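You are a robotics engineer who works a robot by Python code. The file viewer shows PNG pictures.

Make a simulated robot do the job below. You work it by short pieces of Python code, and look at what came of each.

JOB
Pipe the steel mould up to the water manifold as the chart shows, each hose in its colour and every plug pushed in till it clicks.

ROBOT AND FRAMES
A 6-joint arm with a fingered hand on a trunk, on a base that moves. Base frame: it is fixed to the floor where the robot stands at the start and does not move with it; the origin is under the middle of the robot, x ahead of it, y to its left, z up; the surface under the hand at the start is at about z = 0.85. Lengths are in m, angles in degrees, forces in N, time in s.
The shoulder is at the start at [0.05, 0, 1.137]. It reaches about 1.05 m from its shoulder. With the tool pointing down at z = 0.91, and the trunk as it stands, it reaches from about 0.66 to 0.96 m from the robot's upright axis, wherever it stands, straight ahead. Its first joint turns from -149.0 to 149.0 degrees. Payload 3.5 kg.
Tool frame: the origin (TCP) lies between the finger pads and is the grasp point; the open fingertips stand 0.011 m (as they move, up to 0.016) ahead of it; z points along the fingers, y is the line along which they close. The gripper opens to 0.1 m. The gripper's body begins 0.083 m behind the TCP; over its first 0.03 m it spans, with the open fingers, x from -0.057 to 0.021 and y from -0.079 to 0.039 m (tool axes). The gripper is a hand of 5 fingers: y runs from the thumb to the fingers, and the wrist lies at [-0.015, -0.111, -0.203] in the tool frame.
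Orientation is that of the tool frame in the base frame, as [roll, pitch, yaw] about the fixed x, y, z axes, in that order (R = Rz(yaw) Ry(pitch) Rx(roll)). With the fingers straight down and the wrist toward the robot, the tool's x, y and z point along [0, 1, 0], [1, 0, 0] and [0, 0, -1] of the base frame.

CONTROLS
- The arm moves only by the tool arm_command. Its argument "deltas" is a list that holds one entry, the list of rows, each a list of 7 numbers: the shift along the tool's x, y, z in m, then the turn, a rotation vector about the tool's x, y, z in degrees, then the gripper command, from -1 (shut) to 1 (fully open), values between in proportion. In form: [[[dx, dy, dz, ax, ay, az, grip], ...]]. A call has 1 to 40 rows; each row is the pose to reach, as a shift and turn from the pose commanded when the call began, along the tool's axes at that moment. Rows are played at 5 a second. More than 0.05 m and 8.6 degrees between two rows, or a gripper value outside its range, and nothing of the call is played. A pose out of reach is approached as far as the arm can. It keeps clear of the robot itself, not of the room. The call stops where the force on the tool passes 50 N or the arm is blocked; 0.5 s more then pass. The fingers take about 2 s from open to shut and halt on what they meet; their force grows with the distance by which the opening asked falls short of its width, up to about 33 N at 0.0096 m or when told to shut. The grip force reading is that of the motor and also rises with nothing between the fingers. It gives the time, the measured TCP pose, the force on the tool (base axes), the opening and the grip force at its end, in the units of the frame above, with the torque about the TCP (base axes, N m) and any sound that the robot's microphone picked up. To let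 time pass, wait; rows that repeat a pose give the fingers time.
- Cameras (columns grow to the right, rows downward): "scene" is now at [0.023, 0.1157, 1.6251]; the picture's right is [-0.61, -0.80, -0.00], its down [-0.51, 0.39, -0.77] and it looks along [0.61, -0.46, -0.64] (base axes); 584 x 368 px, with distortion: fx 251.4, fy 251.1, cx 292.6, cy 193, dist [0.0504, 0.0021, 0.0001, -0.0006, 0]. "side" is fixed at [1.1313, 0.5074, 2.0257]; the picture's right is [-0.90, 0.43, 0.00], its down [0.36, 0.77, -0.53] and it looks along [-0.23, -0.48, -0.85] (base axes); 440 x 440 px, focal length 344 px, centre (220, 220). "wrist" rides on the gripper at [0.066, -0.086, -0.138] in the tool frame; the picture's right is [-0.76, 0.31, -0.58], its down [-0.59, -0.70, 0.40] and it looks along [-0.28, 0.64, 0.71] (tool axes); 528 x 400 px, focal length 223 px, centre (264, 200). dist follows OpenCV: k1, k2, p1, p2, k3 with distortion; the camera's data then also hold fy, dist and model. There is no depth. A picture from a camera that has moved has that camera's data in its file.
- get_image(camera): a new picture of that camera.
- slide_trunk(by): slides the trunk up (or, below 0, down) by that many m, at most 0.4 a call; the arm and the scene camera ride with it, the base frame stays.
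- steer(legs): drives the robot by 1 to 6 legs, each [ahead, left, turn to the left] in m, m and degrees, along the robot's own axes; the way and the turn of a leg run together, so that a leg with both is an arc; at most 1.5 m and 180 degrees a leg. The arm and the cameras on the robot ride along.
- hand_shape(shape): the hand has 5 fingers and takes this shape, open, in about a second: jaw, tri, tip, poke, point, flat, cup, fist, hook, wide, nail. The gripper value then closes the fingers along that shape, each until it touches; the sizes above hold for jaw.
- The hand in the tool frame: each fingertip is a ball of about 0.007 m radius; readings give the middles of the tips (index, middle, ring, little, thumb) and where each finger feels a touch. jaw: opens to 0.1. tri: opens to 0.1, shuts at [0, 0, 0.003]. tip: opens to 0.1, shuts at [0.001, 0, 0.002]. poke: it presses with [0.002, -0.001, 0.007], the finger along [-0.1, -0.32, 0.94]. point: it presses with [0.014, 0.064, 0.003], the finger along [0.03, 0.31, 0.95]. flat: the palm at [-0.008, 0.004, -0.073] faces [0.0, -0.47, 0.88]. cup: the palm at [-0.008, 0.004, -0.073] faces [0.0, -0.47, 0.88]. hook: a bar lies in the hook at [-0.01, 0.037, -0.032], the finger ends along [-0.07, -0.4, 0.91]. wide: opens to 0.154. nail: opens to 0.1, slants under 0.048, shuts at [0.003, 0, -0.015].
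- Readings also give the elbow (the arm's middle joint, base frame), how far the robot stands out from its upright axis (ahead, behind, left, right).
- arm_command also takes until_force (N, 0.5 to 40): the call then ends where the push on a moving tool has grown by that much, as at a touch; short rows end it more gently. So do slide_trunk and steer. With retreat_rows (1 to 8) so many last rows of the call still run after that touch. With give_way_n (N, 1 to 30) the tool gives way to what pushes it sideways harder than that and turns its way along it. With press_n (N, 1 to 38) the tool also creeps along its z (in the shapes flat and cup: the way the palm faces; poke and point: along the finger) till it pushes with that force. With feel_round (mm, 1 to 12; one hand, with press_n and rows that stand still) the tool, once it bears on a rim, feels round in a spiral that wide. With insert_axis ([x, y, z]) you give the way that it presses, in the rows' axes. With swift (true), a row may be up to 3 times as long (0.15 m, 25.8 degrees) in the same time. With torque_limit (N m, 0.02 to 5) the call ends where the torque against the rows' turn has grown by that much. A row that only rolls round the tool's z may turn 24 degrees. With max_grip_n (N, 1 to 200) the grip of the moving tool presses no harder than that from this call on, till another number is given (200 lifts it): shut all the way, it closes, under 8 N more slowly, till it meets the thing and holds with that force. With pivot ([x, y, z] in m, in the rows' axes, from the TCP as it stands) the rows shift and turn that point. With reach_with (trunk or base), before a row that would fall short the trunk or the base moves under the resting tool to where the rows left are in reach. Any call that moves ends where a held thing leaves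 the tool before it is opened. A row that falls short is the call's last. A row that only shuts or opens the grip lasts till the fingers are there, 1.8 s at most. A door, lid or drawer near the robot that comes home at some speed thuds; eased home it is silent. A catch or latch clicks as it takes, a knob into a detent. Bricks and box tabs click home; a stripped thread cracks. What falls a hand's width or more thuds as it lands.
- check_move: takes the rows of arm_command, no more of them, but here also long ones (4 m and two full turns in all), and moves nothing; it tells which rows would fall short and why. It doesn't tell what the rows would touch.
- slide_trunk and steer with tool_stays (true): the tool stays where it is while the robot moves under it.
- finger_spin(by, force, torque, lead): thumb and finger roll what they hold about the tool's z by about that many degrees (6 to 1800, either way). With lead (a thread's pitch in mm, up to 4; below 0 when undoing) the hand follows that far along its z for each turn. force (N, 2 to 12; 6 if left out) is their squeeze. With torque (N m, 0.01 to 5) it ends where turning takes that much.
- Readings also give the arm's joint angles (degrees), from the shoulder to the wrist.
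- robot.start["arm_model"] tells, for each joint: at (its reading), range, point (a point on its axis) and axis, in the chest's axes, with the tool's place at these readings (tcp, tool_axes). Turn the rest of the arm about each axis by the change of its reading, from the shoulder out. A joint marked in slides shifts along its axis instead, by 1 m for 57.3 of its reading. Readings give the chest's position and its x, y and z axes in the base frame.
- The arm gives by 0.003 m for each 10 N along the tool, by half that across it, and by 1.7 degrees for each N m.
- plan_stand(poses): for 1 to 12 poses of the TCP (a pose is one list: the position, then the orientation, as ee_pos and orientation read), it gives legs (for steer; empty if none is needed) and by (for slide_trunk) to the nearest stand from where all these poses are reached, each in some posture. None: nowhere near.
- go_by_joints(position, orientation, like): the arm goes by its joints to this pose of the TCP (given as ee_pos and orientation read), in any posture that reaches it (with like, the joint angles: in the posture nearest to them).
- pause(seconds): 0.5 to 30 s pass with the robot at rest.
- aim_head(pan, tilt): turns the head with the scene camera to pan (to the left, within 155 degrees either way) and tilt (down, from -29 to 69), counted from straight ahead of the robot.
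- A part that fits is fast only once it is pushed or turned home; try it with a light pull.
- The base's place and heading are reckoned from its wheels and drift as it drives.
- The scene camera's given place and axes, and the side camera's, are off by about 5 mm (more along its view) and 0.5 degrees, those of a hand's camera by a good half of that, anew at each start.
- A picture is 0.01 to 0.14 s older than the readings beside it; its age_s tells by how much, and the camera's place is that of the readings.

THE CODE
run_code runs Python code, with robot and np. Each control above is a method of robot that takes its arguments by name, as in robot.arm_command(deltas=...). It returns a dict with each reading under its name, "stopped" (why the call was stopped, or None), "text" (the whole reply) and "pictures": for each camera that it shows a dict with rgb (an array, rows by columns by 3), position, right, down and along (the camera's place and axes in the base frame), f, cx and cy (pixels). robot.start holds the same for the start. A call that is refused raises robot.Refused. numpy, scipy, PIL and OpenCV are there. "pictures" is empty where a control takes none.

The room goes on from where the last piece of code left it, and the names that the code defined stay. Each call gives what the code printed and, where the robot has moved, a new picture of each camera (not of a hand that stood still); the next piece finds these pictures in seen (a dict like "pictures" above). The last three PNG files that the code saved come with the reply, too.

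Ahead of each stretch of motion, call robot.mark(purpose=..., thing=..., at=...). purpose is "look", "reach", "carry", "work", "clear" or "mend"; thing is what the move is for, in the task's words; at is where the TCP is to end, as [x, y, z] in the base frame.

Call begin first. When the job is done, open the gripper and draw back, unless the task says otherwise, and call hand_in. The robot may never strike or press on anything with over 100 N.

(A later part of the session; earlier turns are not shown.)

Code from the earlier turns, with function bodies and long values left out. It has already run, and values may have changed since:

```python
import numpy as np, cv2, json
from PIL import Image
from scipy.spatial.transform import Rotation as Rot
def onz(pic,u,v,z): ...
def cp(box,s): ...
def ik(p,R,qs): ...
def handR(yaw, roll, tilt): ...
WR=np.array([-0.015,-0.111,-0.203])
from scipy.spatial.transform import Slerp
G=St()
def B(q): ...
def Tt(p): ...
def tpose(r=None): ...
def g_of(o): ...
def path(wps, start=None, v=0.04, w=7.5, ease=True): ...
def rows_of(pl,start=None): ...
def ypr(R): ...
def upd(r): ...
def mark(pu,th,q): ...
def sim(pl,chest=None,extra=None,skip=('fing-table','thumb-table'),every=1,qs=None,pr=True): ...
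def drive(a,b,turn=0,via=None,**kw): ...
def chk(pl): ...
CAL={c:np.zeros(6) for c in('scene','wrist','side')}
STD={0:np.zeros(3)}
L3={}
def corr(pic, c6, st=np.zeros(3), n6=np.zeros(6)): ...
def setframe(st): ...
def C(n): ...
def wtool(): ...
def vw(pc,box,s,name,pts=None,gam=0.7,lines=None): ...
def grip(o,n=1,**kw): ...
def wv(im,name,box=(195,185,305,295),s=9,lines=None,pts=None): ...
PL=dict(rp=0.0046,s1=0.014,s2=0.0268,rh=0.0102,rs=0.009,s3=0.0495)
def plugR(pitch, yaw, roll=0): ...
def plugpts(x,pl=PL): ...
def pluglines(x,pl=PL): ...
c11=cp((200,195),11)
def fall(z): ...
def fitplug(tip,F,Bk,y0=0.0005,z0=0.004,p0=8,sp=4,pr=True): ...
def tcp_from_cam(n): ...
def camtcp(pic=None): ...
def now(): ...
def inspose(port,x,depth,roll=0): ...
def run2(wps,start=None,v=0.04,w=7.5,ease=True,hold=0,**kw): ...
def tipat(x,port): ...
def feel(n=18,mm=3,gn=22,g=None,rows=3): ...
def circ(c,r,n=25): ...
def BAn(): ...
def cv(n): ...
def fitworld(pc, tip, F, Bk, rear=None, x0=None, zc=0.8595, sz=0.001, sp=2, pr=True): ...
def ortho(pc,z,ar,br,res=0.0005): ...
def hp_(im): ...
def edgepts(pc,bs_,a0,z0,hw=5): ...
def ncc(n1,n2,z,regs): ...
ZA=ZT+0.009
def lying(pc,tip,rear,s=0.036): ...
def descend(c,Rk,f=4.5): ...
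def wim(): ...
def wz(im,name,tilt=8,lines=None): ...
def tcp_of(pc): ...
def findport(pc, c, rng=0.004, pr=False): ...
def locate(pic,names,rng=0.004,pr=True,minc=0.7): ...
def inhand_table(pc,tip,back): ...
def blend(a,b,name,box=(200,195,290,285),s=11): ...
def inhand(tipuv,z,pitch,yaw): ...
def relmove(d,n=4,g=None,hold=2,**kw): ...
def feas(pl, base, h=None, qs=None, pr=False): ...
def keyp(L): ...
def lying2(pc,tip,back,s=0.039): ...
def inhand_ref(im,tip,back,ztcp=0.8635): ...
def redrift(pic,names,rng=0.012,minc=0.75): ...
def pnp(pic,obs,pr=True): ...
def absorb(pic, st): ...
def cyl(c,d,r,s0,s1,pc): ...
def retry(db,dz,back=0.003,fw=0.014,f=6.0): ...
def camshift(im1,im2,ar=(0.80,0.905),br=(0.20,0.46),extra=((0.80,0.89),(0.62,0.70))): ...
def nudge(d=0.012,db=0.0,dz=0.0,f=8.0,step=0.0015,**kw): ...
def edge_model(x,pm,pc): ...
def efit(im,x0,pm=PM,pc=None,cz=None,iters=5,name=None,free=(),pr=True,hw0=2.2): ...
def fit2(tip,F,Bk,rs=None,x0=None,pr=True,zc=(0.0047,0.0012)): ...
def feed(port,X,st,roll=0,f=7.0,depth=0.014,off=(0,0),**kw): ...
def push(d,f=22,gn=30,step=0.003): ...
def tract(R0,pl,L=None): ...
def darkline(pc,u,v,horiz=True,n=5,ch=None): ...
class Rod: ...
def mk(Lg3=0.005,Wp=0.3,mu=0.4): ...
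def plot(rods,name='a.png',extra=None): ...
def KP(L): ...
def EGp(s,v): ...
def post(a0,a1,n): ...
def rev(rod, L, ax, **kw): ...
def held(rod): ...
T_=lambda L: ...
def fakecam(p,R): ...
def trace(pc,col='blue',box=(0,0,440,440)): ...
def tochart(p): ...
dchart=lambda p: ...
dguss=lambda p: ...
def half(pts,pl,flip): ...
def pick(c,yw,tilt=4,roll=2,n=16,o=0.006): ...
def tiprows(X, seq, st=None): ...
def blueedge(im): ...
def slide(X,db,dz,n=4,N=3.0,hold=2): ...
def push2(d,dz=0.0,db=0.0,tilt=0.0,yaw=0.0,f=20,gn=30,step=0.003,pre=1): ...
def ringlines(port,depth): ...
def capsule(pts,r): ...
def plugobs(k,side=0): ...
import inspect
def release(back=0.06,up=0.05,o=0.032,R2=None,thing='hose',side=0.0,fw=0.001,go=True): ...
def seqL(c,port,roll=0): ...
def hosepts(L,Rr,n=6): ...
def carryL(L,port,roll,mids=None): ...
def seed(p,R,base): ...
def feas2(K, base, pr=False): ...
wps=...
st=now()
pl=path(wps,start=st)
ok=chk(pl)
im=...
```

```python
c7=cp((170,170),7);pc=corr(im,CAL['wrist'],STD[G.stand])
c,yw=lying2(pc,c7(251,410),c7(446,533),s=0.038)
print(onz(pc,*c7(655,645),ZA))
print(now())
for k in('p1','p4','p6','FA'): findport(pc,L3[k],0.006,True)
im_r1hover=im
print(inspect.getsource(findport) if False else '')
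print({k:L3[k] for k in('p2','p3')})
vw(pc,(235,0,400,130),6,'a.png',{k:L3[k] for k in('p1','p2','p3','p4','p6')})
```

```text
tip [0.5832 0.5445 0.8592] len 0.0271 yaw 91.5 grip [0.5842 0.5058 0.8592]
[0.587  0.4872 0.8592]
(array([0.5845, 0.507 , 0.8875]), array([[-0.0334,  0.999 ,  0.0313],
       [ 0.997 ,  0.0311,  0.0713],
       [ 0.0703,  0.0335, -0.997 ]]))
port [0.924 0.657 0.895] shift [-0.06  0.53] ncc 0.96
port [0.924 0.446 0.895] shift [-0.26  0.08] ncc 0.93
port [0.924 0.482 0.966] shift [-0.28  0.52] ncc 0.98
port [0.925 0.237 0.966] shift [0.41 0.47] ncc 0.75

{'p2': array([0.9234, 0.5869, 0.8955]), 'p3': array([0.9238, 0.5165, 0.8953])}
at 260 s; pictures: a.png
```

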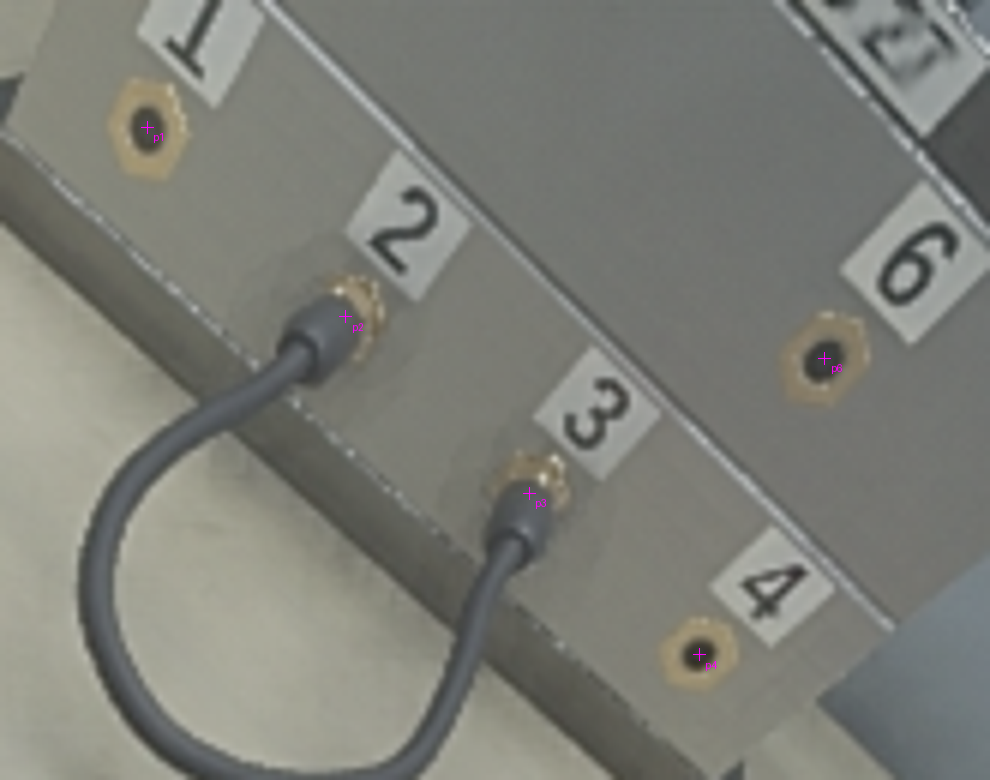

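```python
c=np.array([0.5846,0.5060,0.8592]);yw=92.3
mark('reach','red hose (left plug)',[c[0],c[1],0.863])
im=pick(c,yw);rs=[G.r]
```

```text
worst [('palm-table', 0.0664), ('wrist-table', 0.1142), ('cam-table', 0.147), ('arm-table', 0.1832), ('fing-mould', 0.2876)]
t 261.8 stop stopped in row 6: the force on the tool changed by as much as was asked; the commanded pose now lies on the row's line, as far along as the tool got TCP(table) [0.5864 0.5053 0.8632] yaw/roll/tilt [92.3  1.9  3.9] F [-1.   0.6  3.7] open 0.0327 gf 0.1 q [-37.4, 72.8, 0.0, 1.7, -38.2, -52.8, 76.1]
   touch [None, None, None, None, [-0.0004, -0.0257, 0.0124]]
   joints allow a turn about the tool's z of [120.0, -20.0]
   stopped in row 6 the force on the tool changed by as much as was asked; the commanded pose now lies on the row's line, as far along as the tool got
t 263.4 stop None TCP(table) [0.5865 0.5055 0.863 ] yaw/roll/tilt [92.3  2.1  3.8] F [1.1 1.  1.4] open 0.0126 gf 15.8 q [-37.5, 72.8, 0.0, 1.6, -38.5, -52.8, 76.3]
   mean force [-0.44, 0.5, 2.67]
   touch [[0.0058, 0.0096, 0.0038], [-0.0132, 0.0109, 0.006], None, None, [-0.0008, -0.0083, 0.0029]]
   joints allow a turn about the tool's z of [120.0, -20.0]
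tips [[0.0067, 0.0146, 0.0036], [-0.0117, 0.0137, 0.0039], [-0.0278, 0.0086, 0.001], [-0.0433, 0.0104, -0.0116], [0.0017, -0.0127, 0.0024]]
[[0.0058, 0.0096, 0.0038], [-0.0132, 0.0109, 0.006], None, None, [-0.0008, -0.0083, 0.0029]]
at 263 s; pictures: scene, wrist, side, a.png
```

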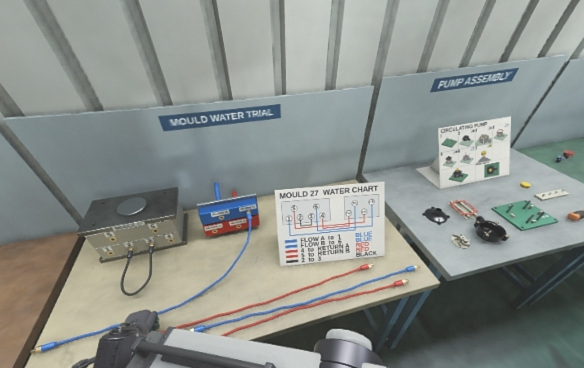

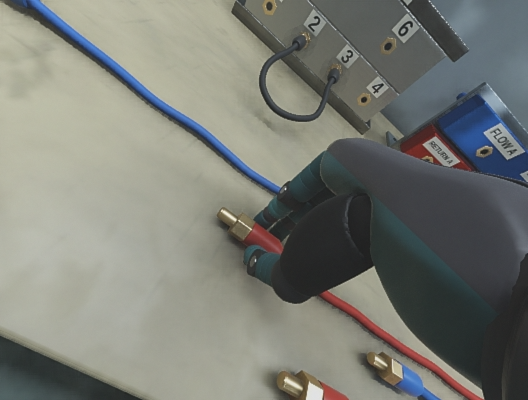

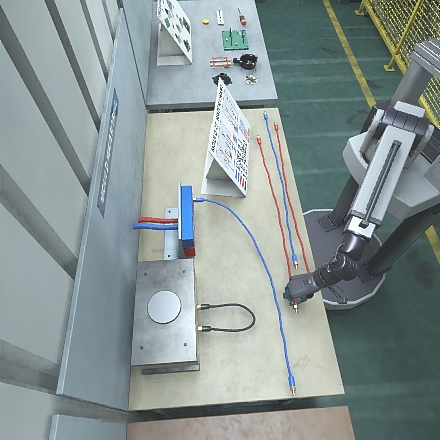

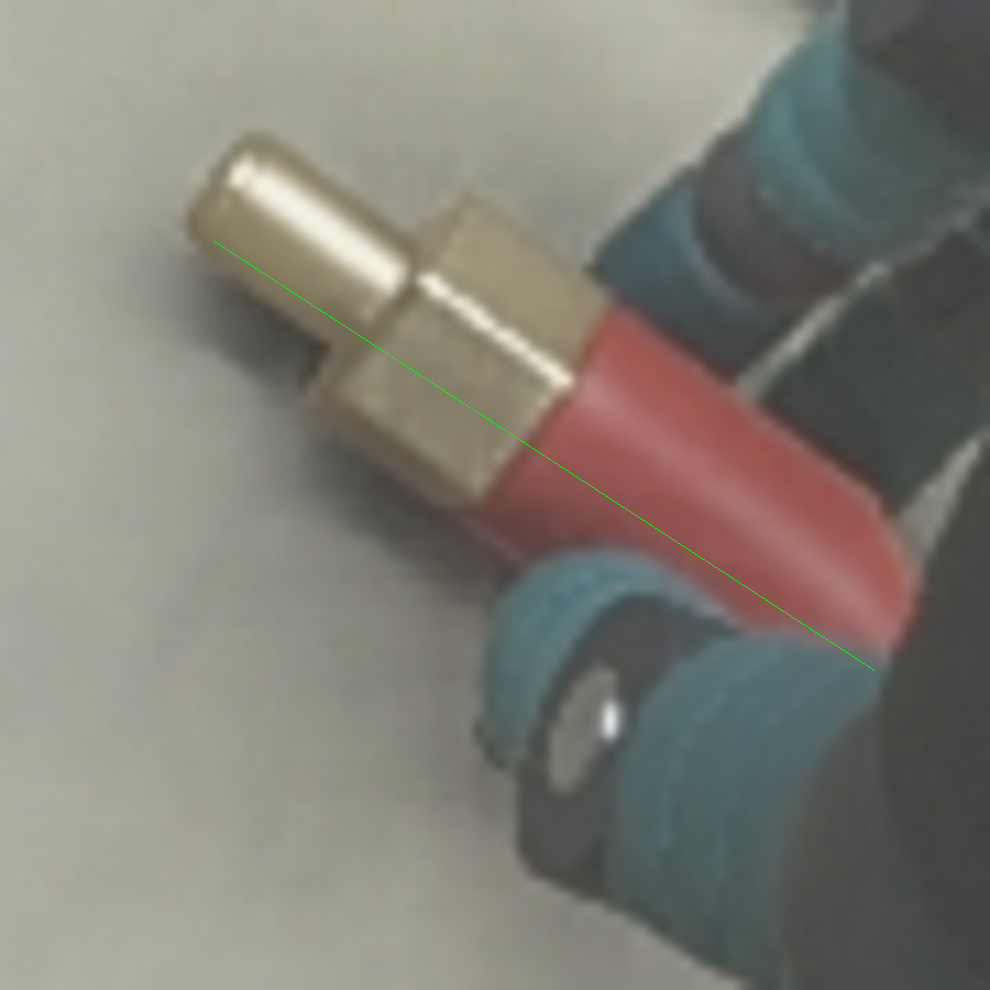

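```python
im0=im
Xr=inhand_ref(im,c11(218,178),c11(545,405))
print(Xr)
x=fit2(np.array(c11(218,178)),T_([(467,192),(412,275),(312,408)]),T_([(612,300),(575,385),(470,518)]),rs)
X4=x.copy()
print(PL)
```

```text
in hand [0.0375 0.0046 0.0071 4.0282 1.7279 0.    ]
[0.0375 0.0046 0.0071 4.0282 1.7279 0.    ]
tip [0.0373 0.0051 0.008 ] pitch,yaw,roll [ 6.4  5.1 10.7] centre [0.0018 0.0038] cost 38.6 sig [0.0008 1.0516 0.858 ]
{'rp': 0.0046, 's1': 0.0143, 's2': 0.026, 'rh': 0.0095, 'rs': 0.009, 's3': 0.0495}
at 263 s; pictures: none, as the robot has not moved
```

```python
port=L3['p4'].copy();ROLL=-15
st=now()
wps=[([0.592,0.51,0.895],handR(89,2,8)),([0.68,0.51,0.935],handR(58,-3,12)),([0.77,0.468,0.92],handR(22,-11,14)),([0.835,0.4475,0.899],handR(2,ROLL,14))]
pl=path(wps,start=st,v=0.03,w=6)
X=np.array([0.0375,0.0048,0.0075,5,3,0]);pe,Re=inspose(port,X,0.028,ROLL)
full=pl+[(pe,Re,G.grip)]
sim(full,every=3,extra={'p3':plugobs('p3')});ok=chk(full)
if ok:
    mark('carry','red hose plug to port 4',inspose(port,X,0.014,ROLL)[0]);r=run2(wps,start=st,v=0.03,w=6,hold=2);rs=[r];im=wim();wz(im,'a.png',tilt=5)
```

```text
0 [0.588 0.509 0.88 ] [-37.  75.   1. -38. -54.  77.] 0.0 [('palm-table', 0.0816), ('wrist-table', 0.1301)]
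3 [0.624 0.51  0.921] [-35.  80.   3. -36. -63.  87.] 0.0 [('palm-table', 0.1185), ('fing-p3', 0.1346)]
6 [0.678 0.51  0.935] [-32.  83.   6. -35. -71.  97.] 0.0 [('fing-p3', 0.0967), ('thumb-p3', 0.1271)]
9 [0.72  0.497 0.931] [-28.  83.   8. -33. -77. 109.] 0.0 [('fing-p3', 0.0706), ('thumb-p3', 0.0882)]
12 [0.761 0.472 0.922] [-24.  83.  10. -30. -82. 120.] 0.0 [('thumb-p3', 0.057), ('fing-p3', 0.0658)]
15 [0.813 0.454 0.907] [-19.  83.  12. -26. -86. 131.] 0.0 [('thumb-p3', 0.0385), ('fing-p3', 0.0704)]
18 [0.914 0.448 0.9  ] [-13.  84.  18. -21. -91. 125.] 0.0 [('palm-mould', -0.0066), ('fing-mould', -0.0061)]
worst [('palm-mould', -0.0066), ('fing-mould', -0.0061), ('thumb-mould', -0.0041), ('wrist-mould', 0.0138), ('cam-mould', 0.0253)]
every row is in reach
t 267.7 stop None TCP(table) [0.8354 0.4468 0.8983] yaw/roll/tilt [  1.9 -14.9  14.2] F [ 0.1 -0.2 -0.6] open 0.0126 gf 16.3 q [-17.6, 82.1, 0.0, 13.5, -25.0, -87.1, 135.7]
   mean force [0.16, -0.24, -0.53]
   touch [[0.0074, 0.01, 0.0044], [-0.0108, 0.0109, 0.0047], None, None, [-0.0002, -0.0079, 0.0025]]
   joints allow a turn about the tool's z of [50.0, -100.0]
at 268 s; pictures: scene, wrist, side, a.png
```

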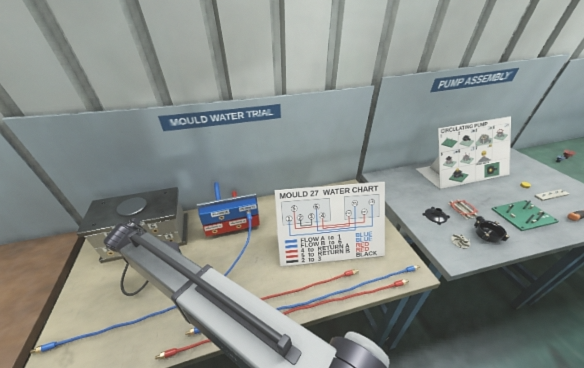

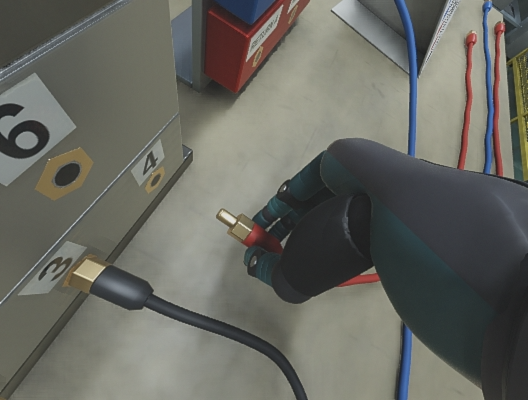

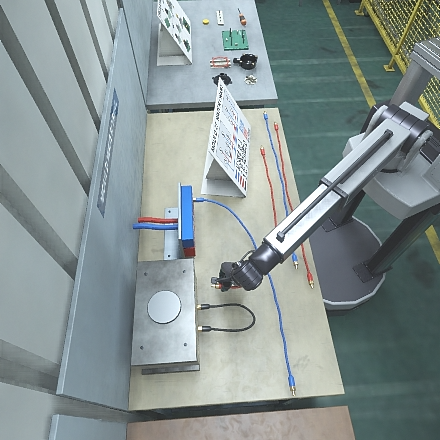

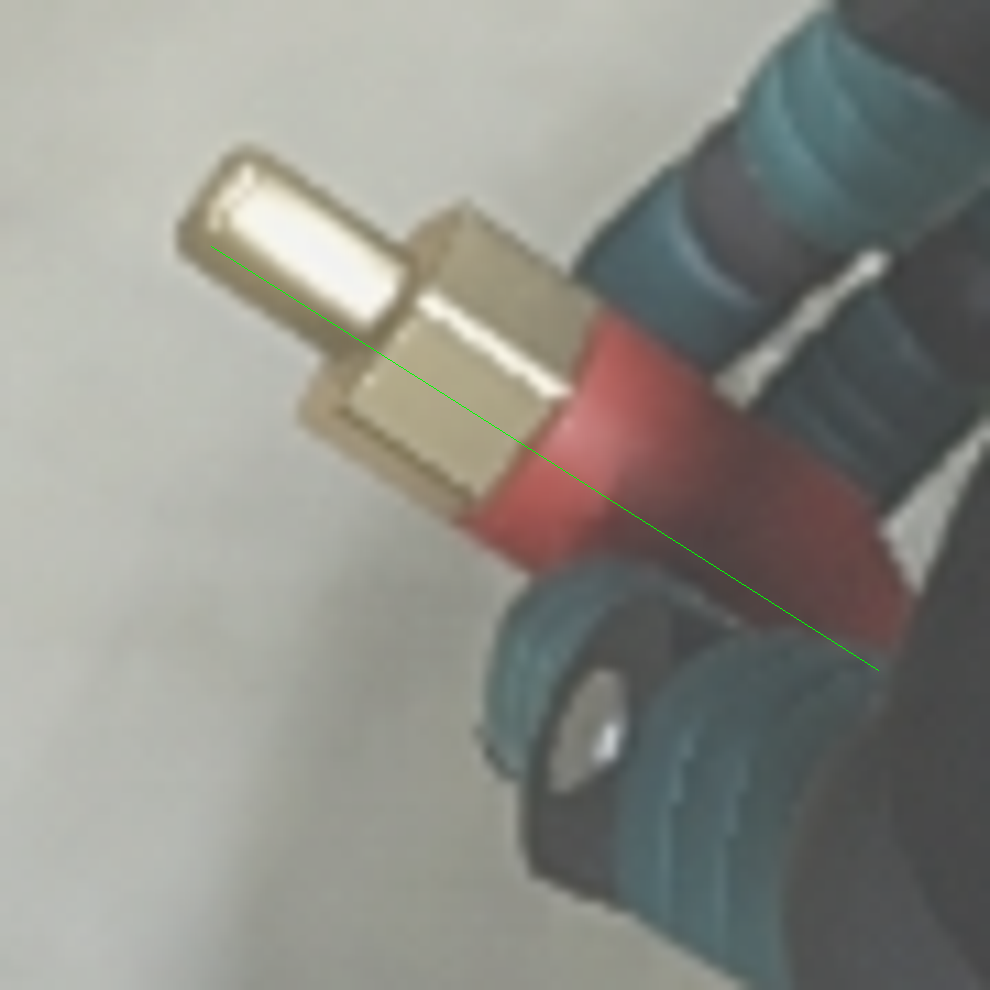

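```python
x=fit2(np.array(c11(209,190)),T_([(464,201),(412,290),(341,407),(297,417)]),T_([(602,305),(568,398),(482,505),(458,522)]),rs,zc=(0.0042,0.0010))
pc=locate(im,['p4','p6'],minc=0.6);print(tcp_of(pc)[0],ypr(tcp_of(pc)[1]),now()[0],ypr(now()[1]))
vw(pc,(30,135,190,225),6,'a.png',{k:L3[k] for k in('p4','p6')})
blend(im0,im,'b.png')
```

```text
tip [0.0371 0.0039 0.0083] pitch,yaw,roll [  7.2   3.2 -48.3] centre [0.0018 0.0036] cost 20.3 sig [0.0007 0.907  0.7501]
port [0.924 0.446 0.895] shift [ 0.42 -0.43] ncc 0.94
port [0.924 0.482 0.966] shift [ 3.23 -0.91] ncc 0.95
pnp shift mm [ 0.4  0.6 -1.9] deg [0.02 0.05 0.  ] res [ 0.4 -0.1 -0.2  0.1]
[0.8341 0.4476 0.899 ] [  2.0422 -14.9348  14.2133] [0.8346 0.4466 0.8973] [  2.0612 -14.973   14.2454]
at 268 s; pictures: a.png, b.png
```

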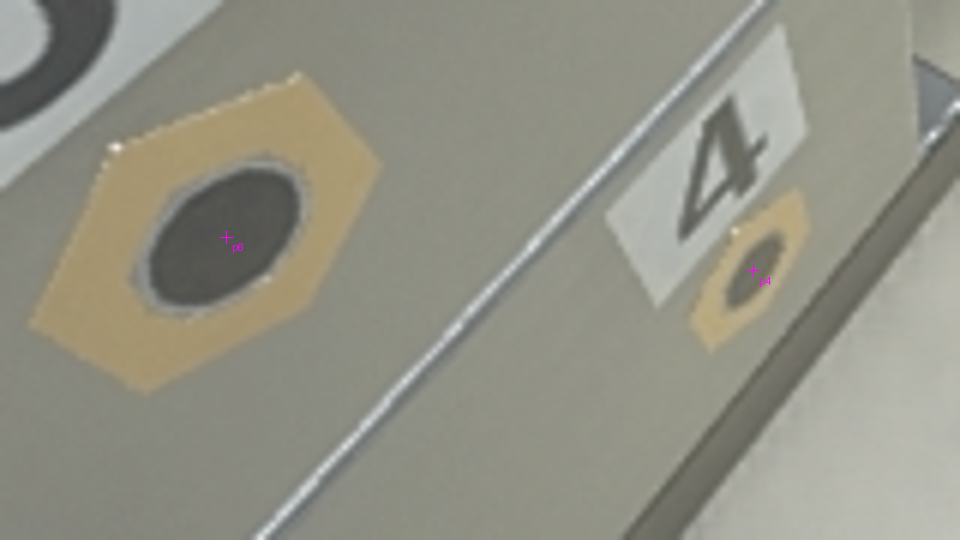

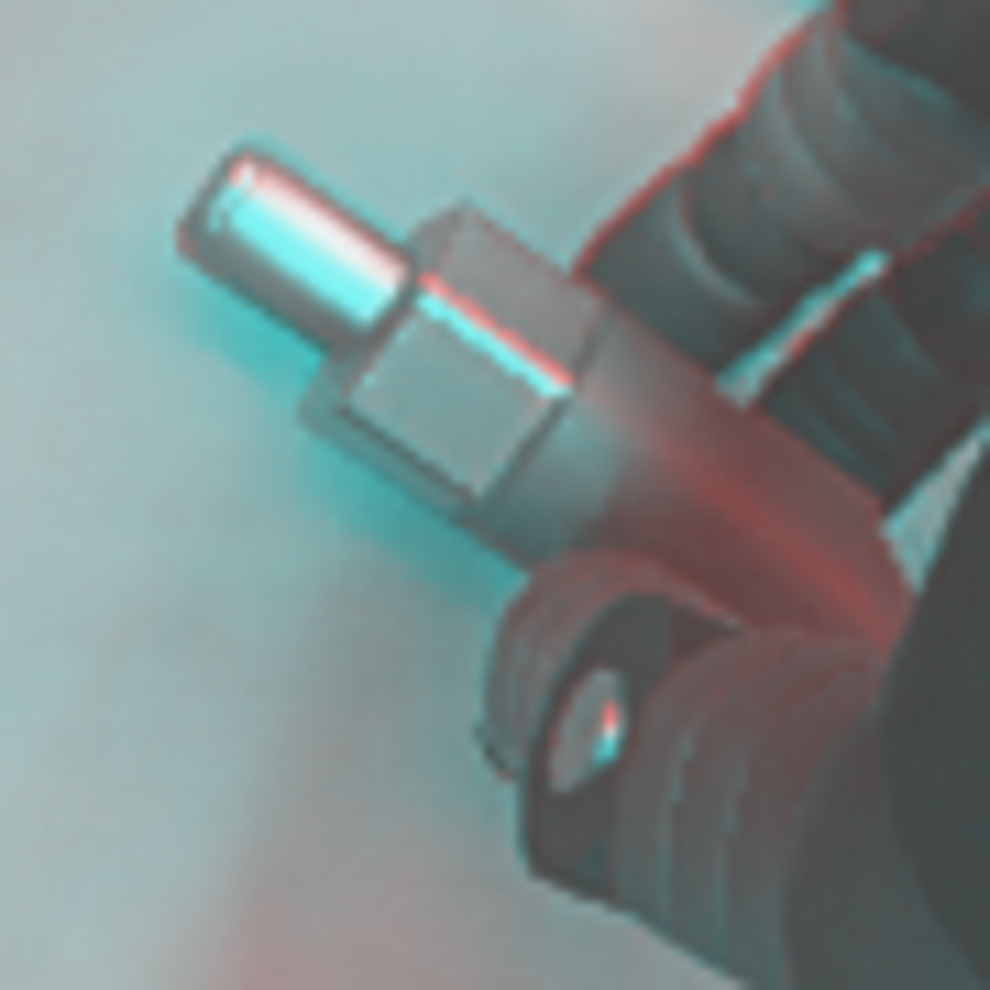

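```python
X=inhand(c11(209,190),0.0075,5.0,2.3)
dcam=tcp_of(pc)[0]-now()[0];port=L3['p4']-dcam;print(dcam,port)
p1,R1=inspose(port,X,-0.011,ROLL);st=now()
pe,Re=inspose(port,X,0.015,ROLL);full=path([(p1,R1),(pe,Re)],start=st,v=0.012,w=4);sim(full,pr=False,extra={'p3':plugobs('p3')});chk(full)
im1=im
r=run2([(p1,R1)],start=st,v=0.012,w=4,hold=2);rs=[r];tipat(X,port);im=wim();wz(im,'a.png',tilt=5);blend(im1,im,'b.png')
```

```text
in hand [0.0375 0.0037 0.0075 5.     2.3    0.    ]
[-0.0005  0.001   0.0017] [0.9246 0.4453 0.8938]
worst [('palm-mould', 0.0061), ('fing-mould', 0.0065), ('thumb-mould', 0.0078), ('wrist-mould', 0.0236), ('cam-mould', 0.0288)]
every row is in reach
t 269.9 stop None TCP(table) [0.8749 0.4472 0.8985] yaw/roll/tilt [  2.5 -15.    5.6] F [-0.1  0.1  0.1] open 0.0126 gf 16.0 q [-14.2, 83.3, 0.0, 16.5, -20.9, -91.7, 126.6]
   mean force [-0.21, -0.14, -0.35]
   touch [[0.0073, 0.0106, 0.0037], [-0.011, 0.0105, 0.0058], None, None, [0.0002, -0.0084, 0.002]]
   joints allow a turn about the tool's z of [30.0, -240.0]
tip-port (mm) [-11.6  -0.2   0.7] axis [1.    0.003 0.   ]
at 270 s; pictures: scene, wrist, side, a.png, b.png
```

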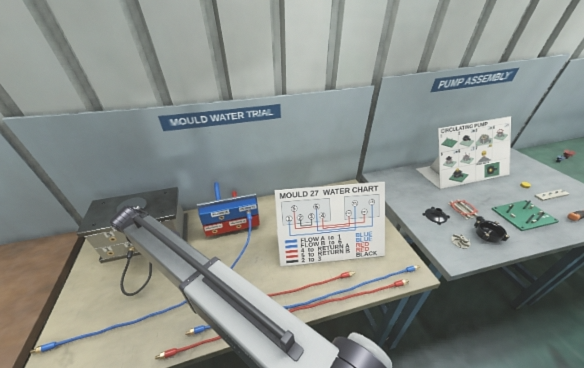

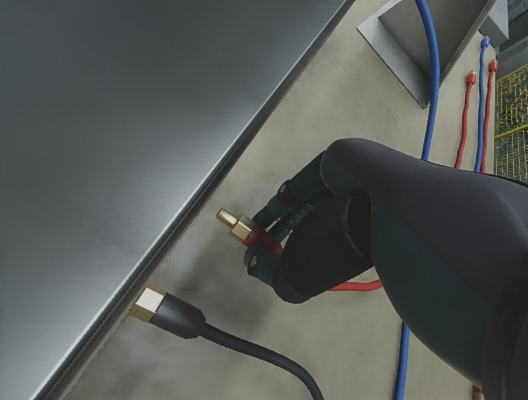

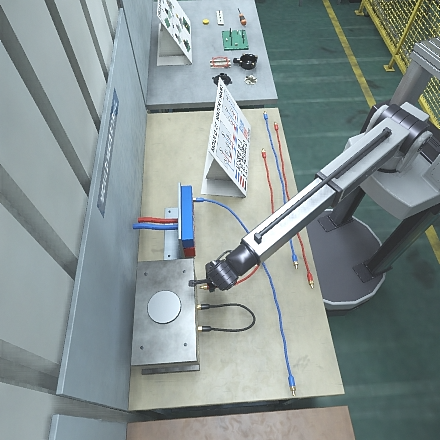

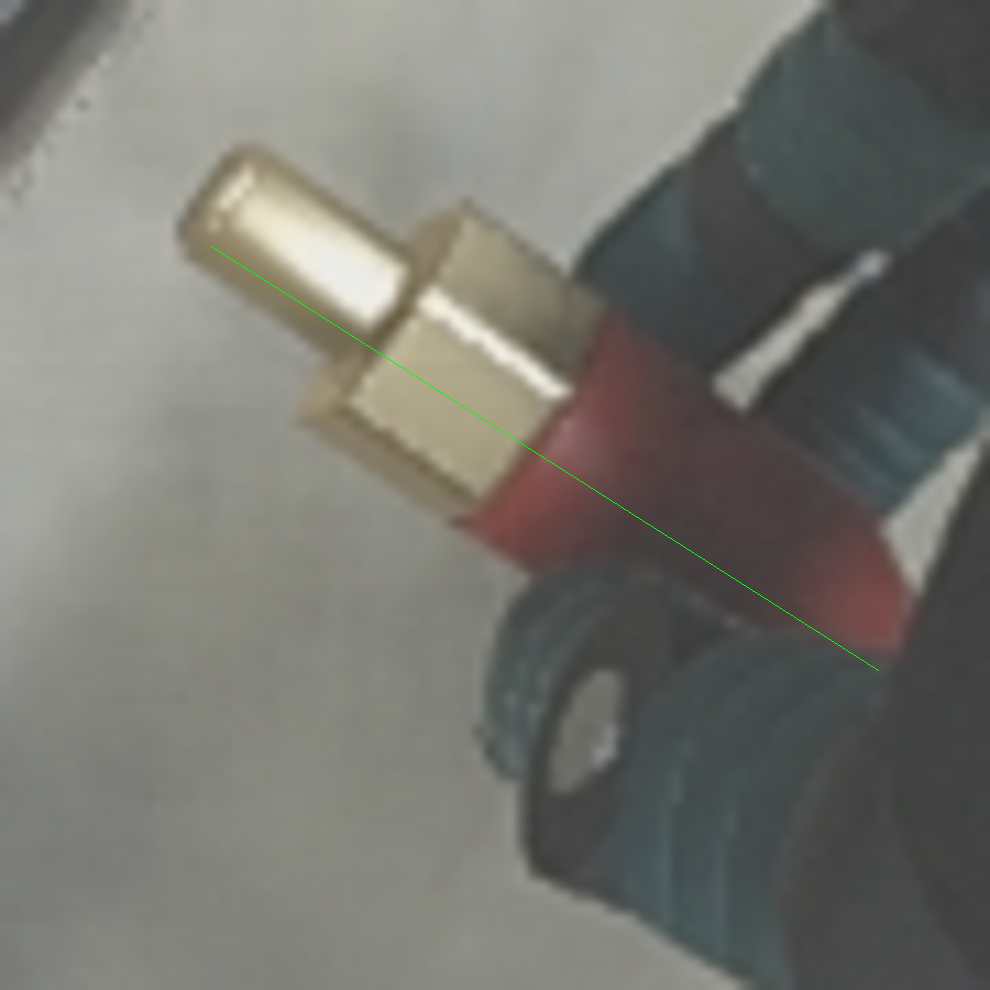

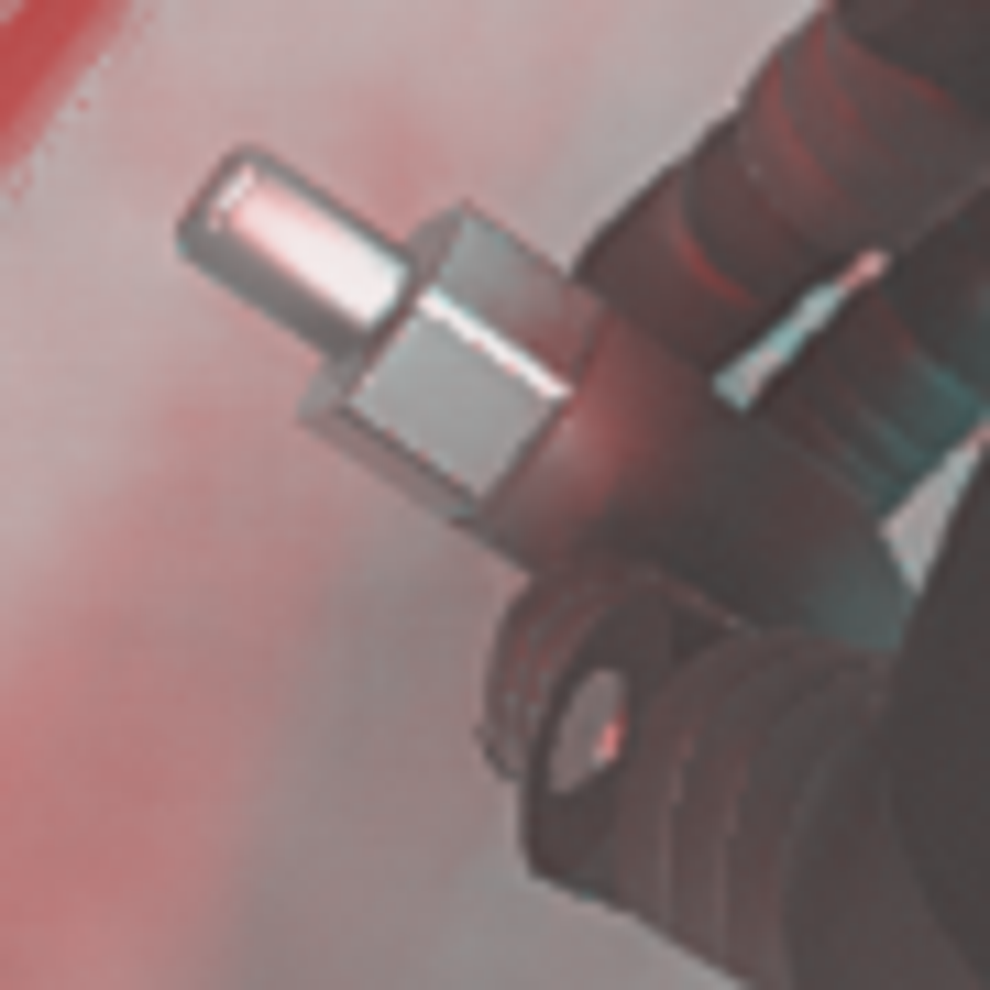

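```python
pc=corr(im,CAL['wrist'],STD[G.stand])
vw(pc,(115,270,225,350),9,'a.png',{},lines=ringlines(L3['p3']-dcam,0.0135)+[[L3['p3']-dcam+[x,0,0] for x in(0,-0.05)]])
```

```text
at 270 s; pictures: a.png
```

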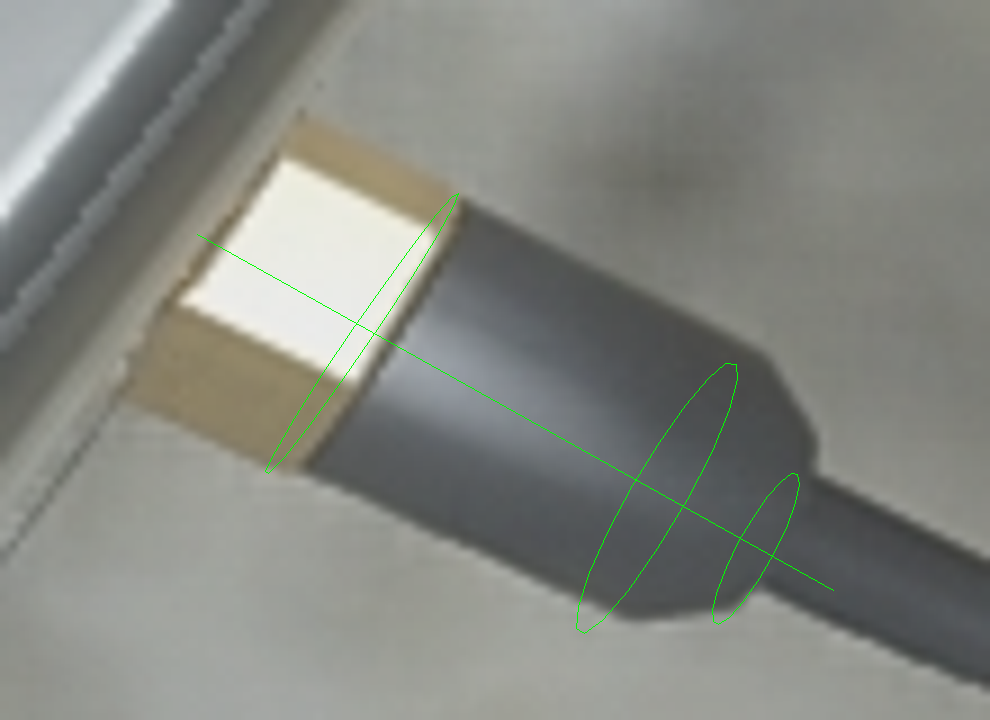

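```python
mark('work','red hose plug into port 4',inspose(port,X,0.014,ROLL)[0])
im1=im;r=feed(port,X,now(),roll=ROLL,f=5.0,depth=0.012);im=wim();blend(im1,im,'b.png')
```

```text
t 272.0 stop stopped in row 8: the force on the tool changed by as much as was asked; the commanded pose now lies on the row's line, as far along as the tool got TCP(table) [0.8918 0.4468 0.8958] yaw/roll/tilt [  2.4 -14.5   5.5] F [ 2.9 -0.9 -0.9] open 0.0125 gf 16.2 q [-13.7, 83.3, 0.0, 17.3, -21.4, -91.9, 126.0]
   touch [[0.0071, 0.0102, 0.0031], [-0.0111, 0.0097, 0.0052], None, None, [0.0016, -0.0073, 0.0014]]
   joints allow a turn about the tool's z of [20.0, -230.0]
   stopped in row 8 the force on the tool changed by as much as was asked; the commanded pose now lies on the row's line, as far along as the tool got
rows 9
tip-port (mm) [ 5.7  0.5 -1.4] axis [1.    0.001 0.002]
at 272 s; pictures: scene, wrist, side, b.png
```

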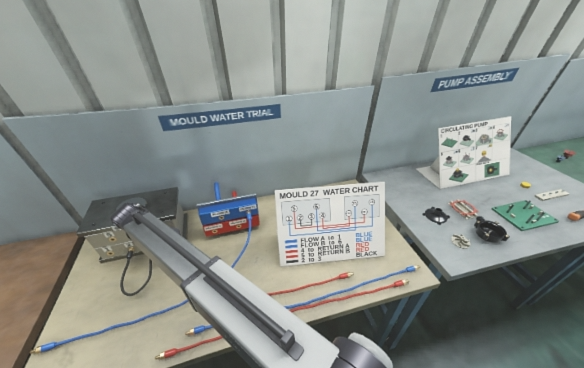

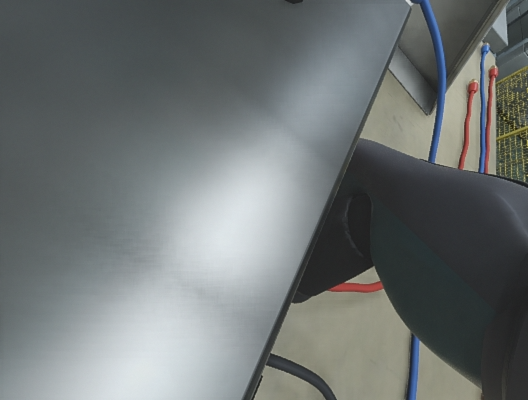

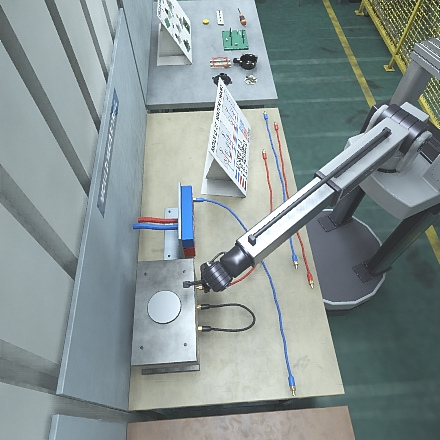

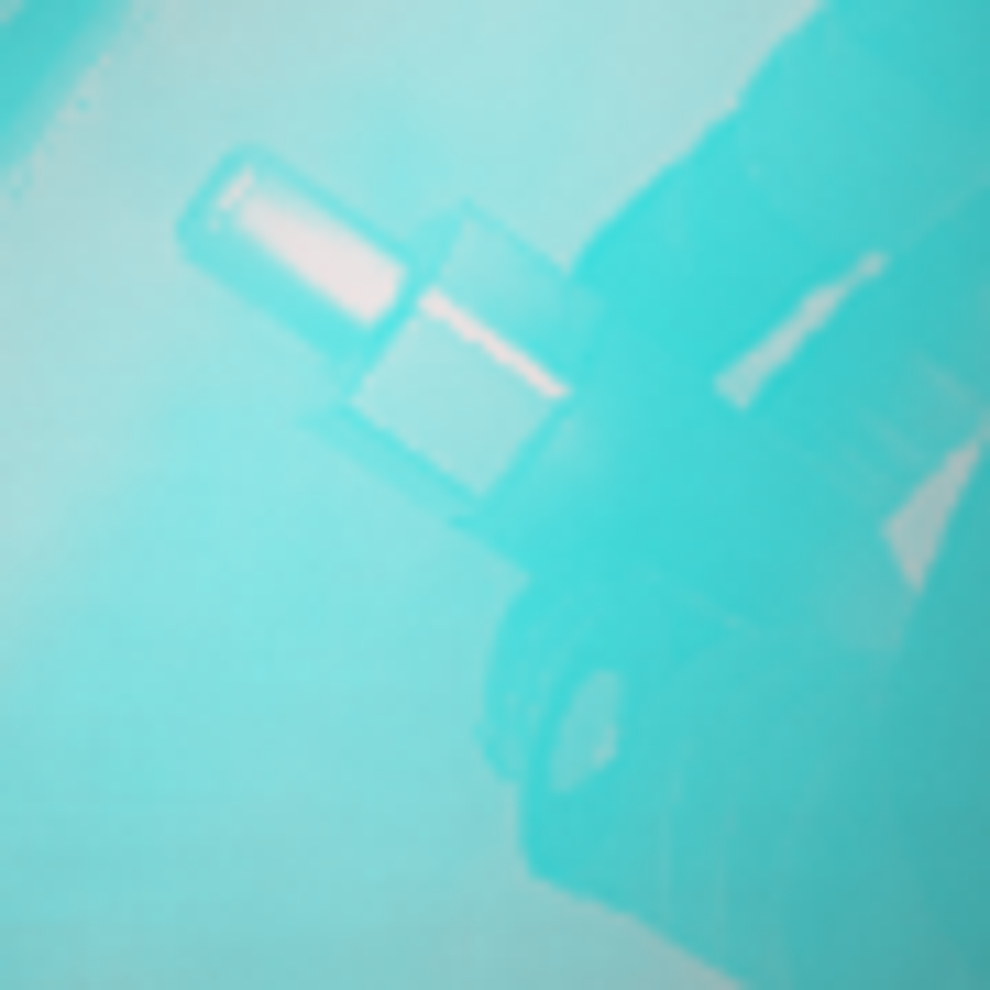

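```python
G.grip=g_of(0.001)
r=push2(0.018,0.0003,0.0,f=28,step=0.0022,pre=2)
print(r['text'][-400:])
```

```text
t 274.6 stop None TCP(table) [0.8996 0.4457 0.8985] yaw/roll/tilt [  2.4 -14.5   4.9] F [-24.4  -2.7   0.3] open 0.0075 gf 30.2 q [-13.1, 83.4, 0.0, 18.0, -21.1, -92.4, 125.1]
   touch [[0.0084, 0.0097, 0.0044], [-0.0115, 0.0097, 0.0053], None, None, [-0.0006, -0.008, 0.001]]
   joints allow a turn about the tool's z of [10.0, -220.0]
   heard snap
tip-port (mm) [13.7  0.4 -0.9] axis [ 1.     0.002 -0.013]
92.4, 125.1]
elbow: [0.8888, 0.1296, 1.1319]
joints allow a turn about the tool's z of: [10.0, -220.0]
trunk travel left (down, up): [-0.706, 0.004]
robot x, y, heading: [0.1705, -0.0282, 0.3]
stands out: [0.917, 0.319, 0.31, 0.31]
chest position: [0.1668, -0.0249, 1.2105]
chest axes: [[1.0, 0.0039, 0.0022], [-0.0039, 1.0, -0.0016], [-0.0022, 0.0016, 1.0]]
head pan, tilt: [-37.3, 39.9]
heard: snap
at 275 s; pictures: scene, wrist, side
```

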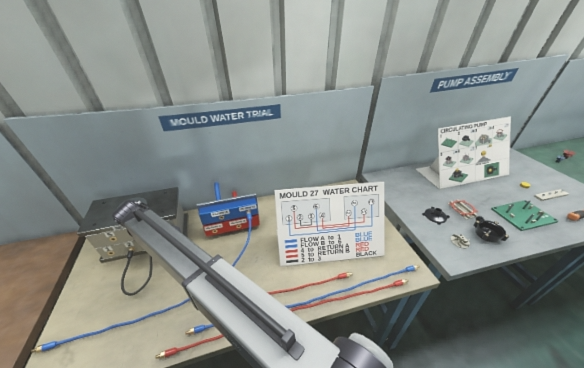

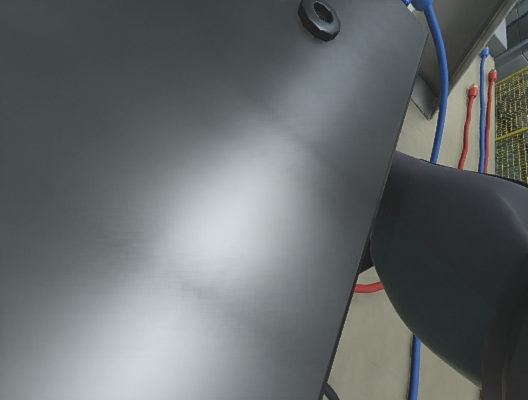

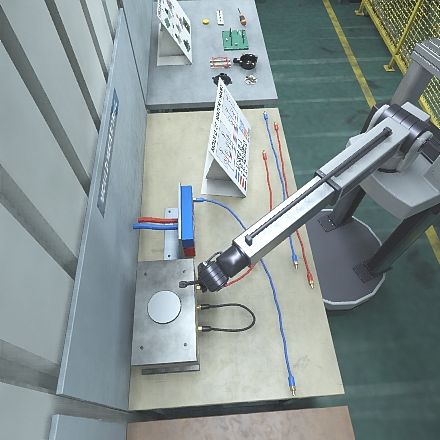

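```python
def pulltest(d,thing):
    p,R=tpose();mark('work',thing+' (pull check)',p+[-0.002,0,0])
    r=relmove([-d,0,0],n=4,hold=3);print('mean F',(np.array(r['mean force'])@G.RT).round(1));tipat(X,port);return r
r=pulltest(0.0135,'red hose plug at port 4')
```

```text
t 276.1 stop None TCP(table) [0.8974 0.4457 0.8981] yaw/roll/tilt [  2.6 -14.4   5.6] F [ 4.8 -1.1  0.8] open 0.0074 gf 29.6 q [-13.4, 83.4, 0.0, 17.6, -21.5, -91.8, 125.6]
   mean force [3.3, -1.96, 0.73]
   touch [[0.0098, 0.0102, 0.0041], [-0.0122, 0.0093, 0.0055], None, None, [0.0023, -0.0083, 0.0018]]
   joints allow a turn about the tool's z of [20.0, -230.0]
mean F [ 3.8 -0.6  0.7]
tip-port (mm) [11.1 -0.5  0.7] axis [1.    0.004 0.002]
at 276 s; pictures: scene, wrist, side
```

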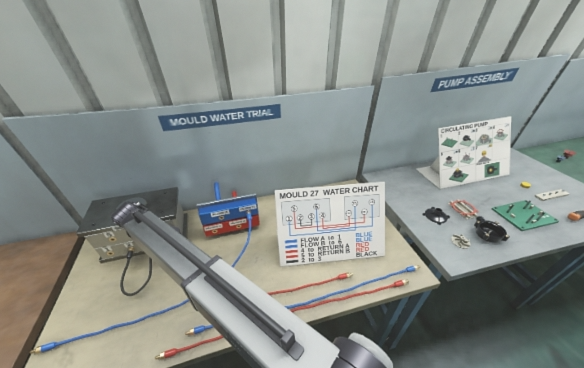

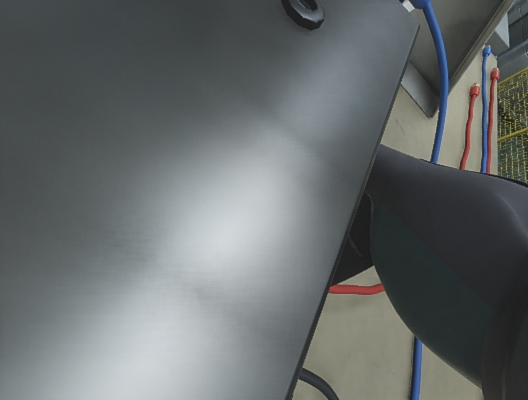

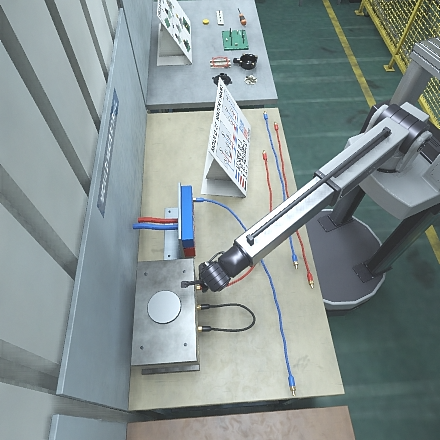

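```python
r=relmove([-0.002,0,0],n=2,hold=3);print('mean F',(np.array(r['mean force'])@G.RT).round(1));tipat(X,port)
```

```text
t 277.2 stop None TCP(table) [0.8964 0.4461 0.8991] yaw/roll/tilt [  2.2 -14.6   5.7] F [10.9  1.1 -0.1] open 0.0073 gf 30.3 q [-13.5, 83.5, 0.0, 17.5, -21.3, -91.9, 126.0]
   mean force [8.6, -3.23, -0.25]
   touch [[0.0103, 0.011, 0.0034], [-0.0108, 0.0082, 0.0053], None, None, [0.0035, -0.0085, 0.0015]]
   joints allow a turn about the tool's z of [20.0, -230.0]
mean F [ 9.2  0.1 -0.2]
tip-port (mm) [ 9.4  0.7 -0.8] axis [ 1. -0. -0.]
at 277 s; pictures: scene, wrist, side
```

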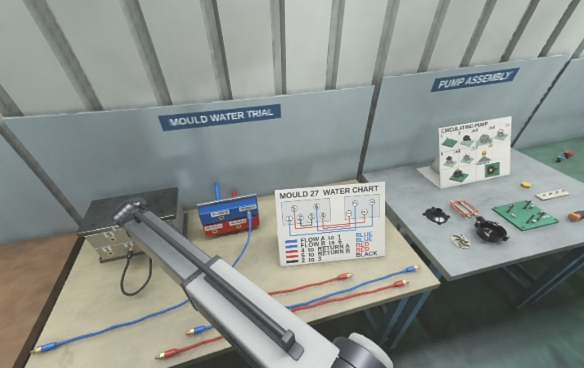

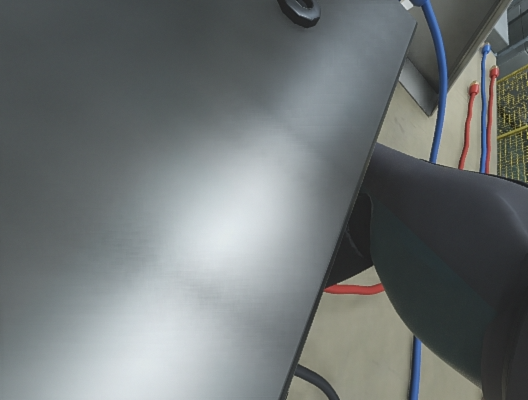

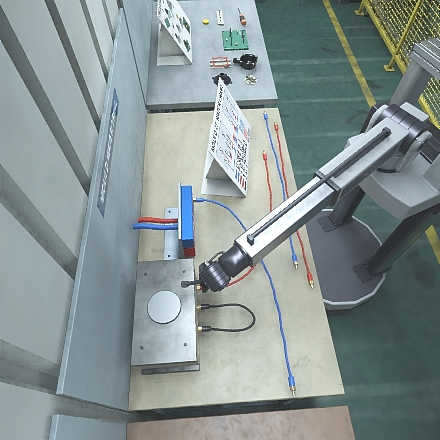

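```python
def letgo(wps,thing,nxt,at,fw=0.002,o=0.032,extra=None,v=0.035,go=True,every=3):
    p,R=tpose();g=g_of(o)
    pl=[(p+[fw,0,0],R,g)]*3+[(a,b,g) for a,b,_ in path([(p+[-0.012,0,0.012],R,g)]+wps[:1],start=(p,R),v=0.025)]
    pl2=path(wps[1:],start=pl[-1][:2],v=v);pl2=[(a,b,g) for a,b,_ in pl2]
    sim(pl+pl2,every=every,extra=extra);ok=chk((pl+pl2)[:40])
    if not(ok and go): return pl,pl2
    mark('clear',thing,pl[-1][0]);r=robot.arm_command(deltas=[rows_of(pl,(p,R))]);G.grip=g;upd(r);G.imrel=r['pictures'].get('wrist')
    mark('reach',nxt,at);return run2([(a,b,g) for a,b in [w[:2] for w in wps[1:]]],v=v)
wps=[([0.835,0.46,0.955],handR(8,-10,10)),([0.74,0.62,0.97],handR(55,-3,6)),([0.657,0.748,0.92],handR(88,2,4)),([0.645,0.758,0.887],handR(92,2,4))]
r=letgo(wps,'red hose at port 4','blue hose (free plug)',[0.645,0.758,0.863],extra={'p3':plugobs('p3')})
im=wim();wv(im,'a.png',box=(170,170,310,310),s=7)
if G.imrel: Image.fromarray(G.imrel['rgb']).resize((1056,800),Image.BICUBIC).save('b.png')
```

```text
0 [0.898 0.446 0.899] [-13.  84.  17. -21. -92. 126.] 0.0 [('palm-mould', 0.0094), ('fing-mould', 0.0096)]
3 [0.89  0.446 0.906] [-14.  84.  17. -21. -92. 126.] 0.0 [('palm-mould', 0.0178), ('fing-mould', 0.0181)]
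6 [0.85  0.453 0.942] [-17.  86.  15. -26. -94. 126.] 0.0 [('thumb-p3', 0.0555), ('fing-mould', 0.0565)]
9 [0.829 0.47  0.958] [-20.  87.  14. -28. -94. 124.] 0.0 [('thumb-p3', 0.063), ('fing-mould', 0.075)]
12 [0.792 0.535 0.968] [-26.  87.  14. -32. -90. 111.] 0.0 [('fing-p3', 0.0689), ('thumb-p3', 0.0876)]
15 [0.751 0.603 0.97 ] [-32.  87.  14. -34. -84.  98.] 0.0 [('fing-p3', 0.1065), ('fing-mould', 0.1265)]
18 [0.703 0.682 0.959] [-38.  86.  14. -36. -77.  88.] 0.0 [('fing-p3', 0.1575), ('palm-table', 0.1599)]
21 [0.656 0.749 0.919] [-43.  83.  15. -37. -67.  78.] 0.0 [('palm-table', 0.122), ('wrist-table', 0.1699)]
23 [0.645 0.758 0.887] [-44.  80.  15. -37. -63.  77.] 0.0 [('palm-table', 0.0904), ('wrist-table', 0.1382)]
worst [('palm-mould', 0.0094), ('fing-mould', 0.0096), ('thumb-mould', 0.0108), ('wrist-mould', 0.0268), ('cam-mould', 0.0311)]
every row is in reach
t 279.5 stop None TCP(table) [0.8317 0.4604 0.9541] yaw/roll/tilt [ 8.1 -9.9  9.6] F [-0.9  1.   0.3] open 0.0336 gf 0.0 q [-19.0, 86.7, 0.0, 14.3, -27.2, -94.6, 126.0]
   joints allow a turn about the tool's z of [50.0, -280.0]
t 282.9 stop None TCP(table) [0.6443 0.759  0.8862] yaw/roll/tilt [92.2  2.3  3.9] F [-0.9  0.8  0.5] open 0.0336 gf 0.0 q [-43.9, 80.2, 0.0, 15.3, -37.4, -62.5, 76.9]
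   joints allow a turn about the tool's z of [30.0, -130.0]
at 283 s; pictures: scene, wrist, side, a.png
```

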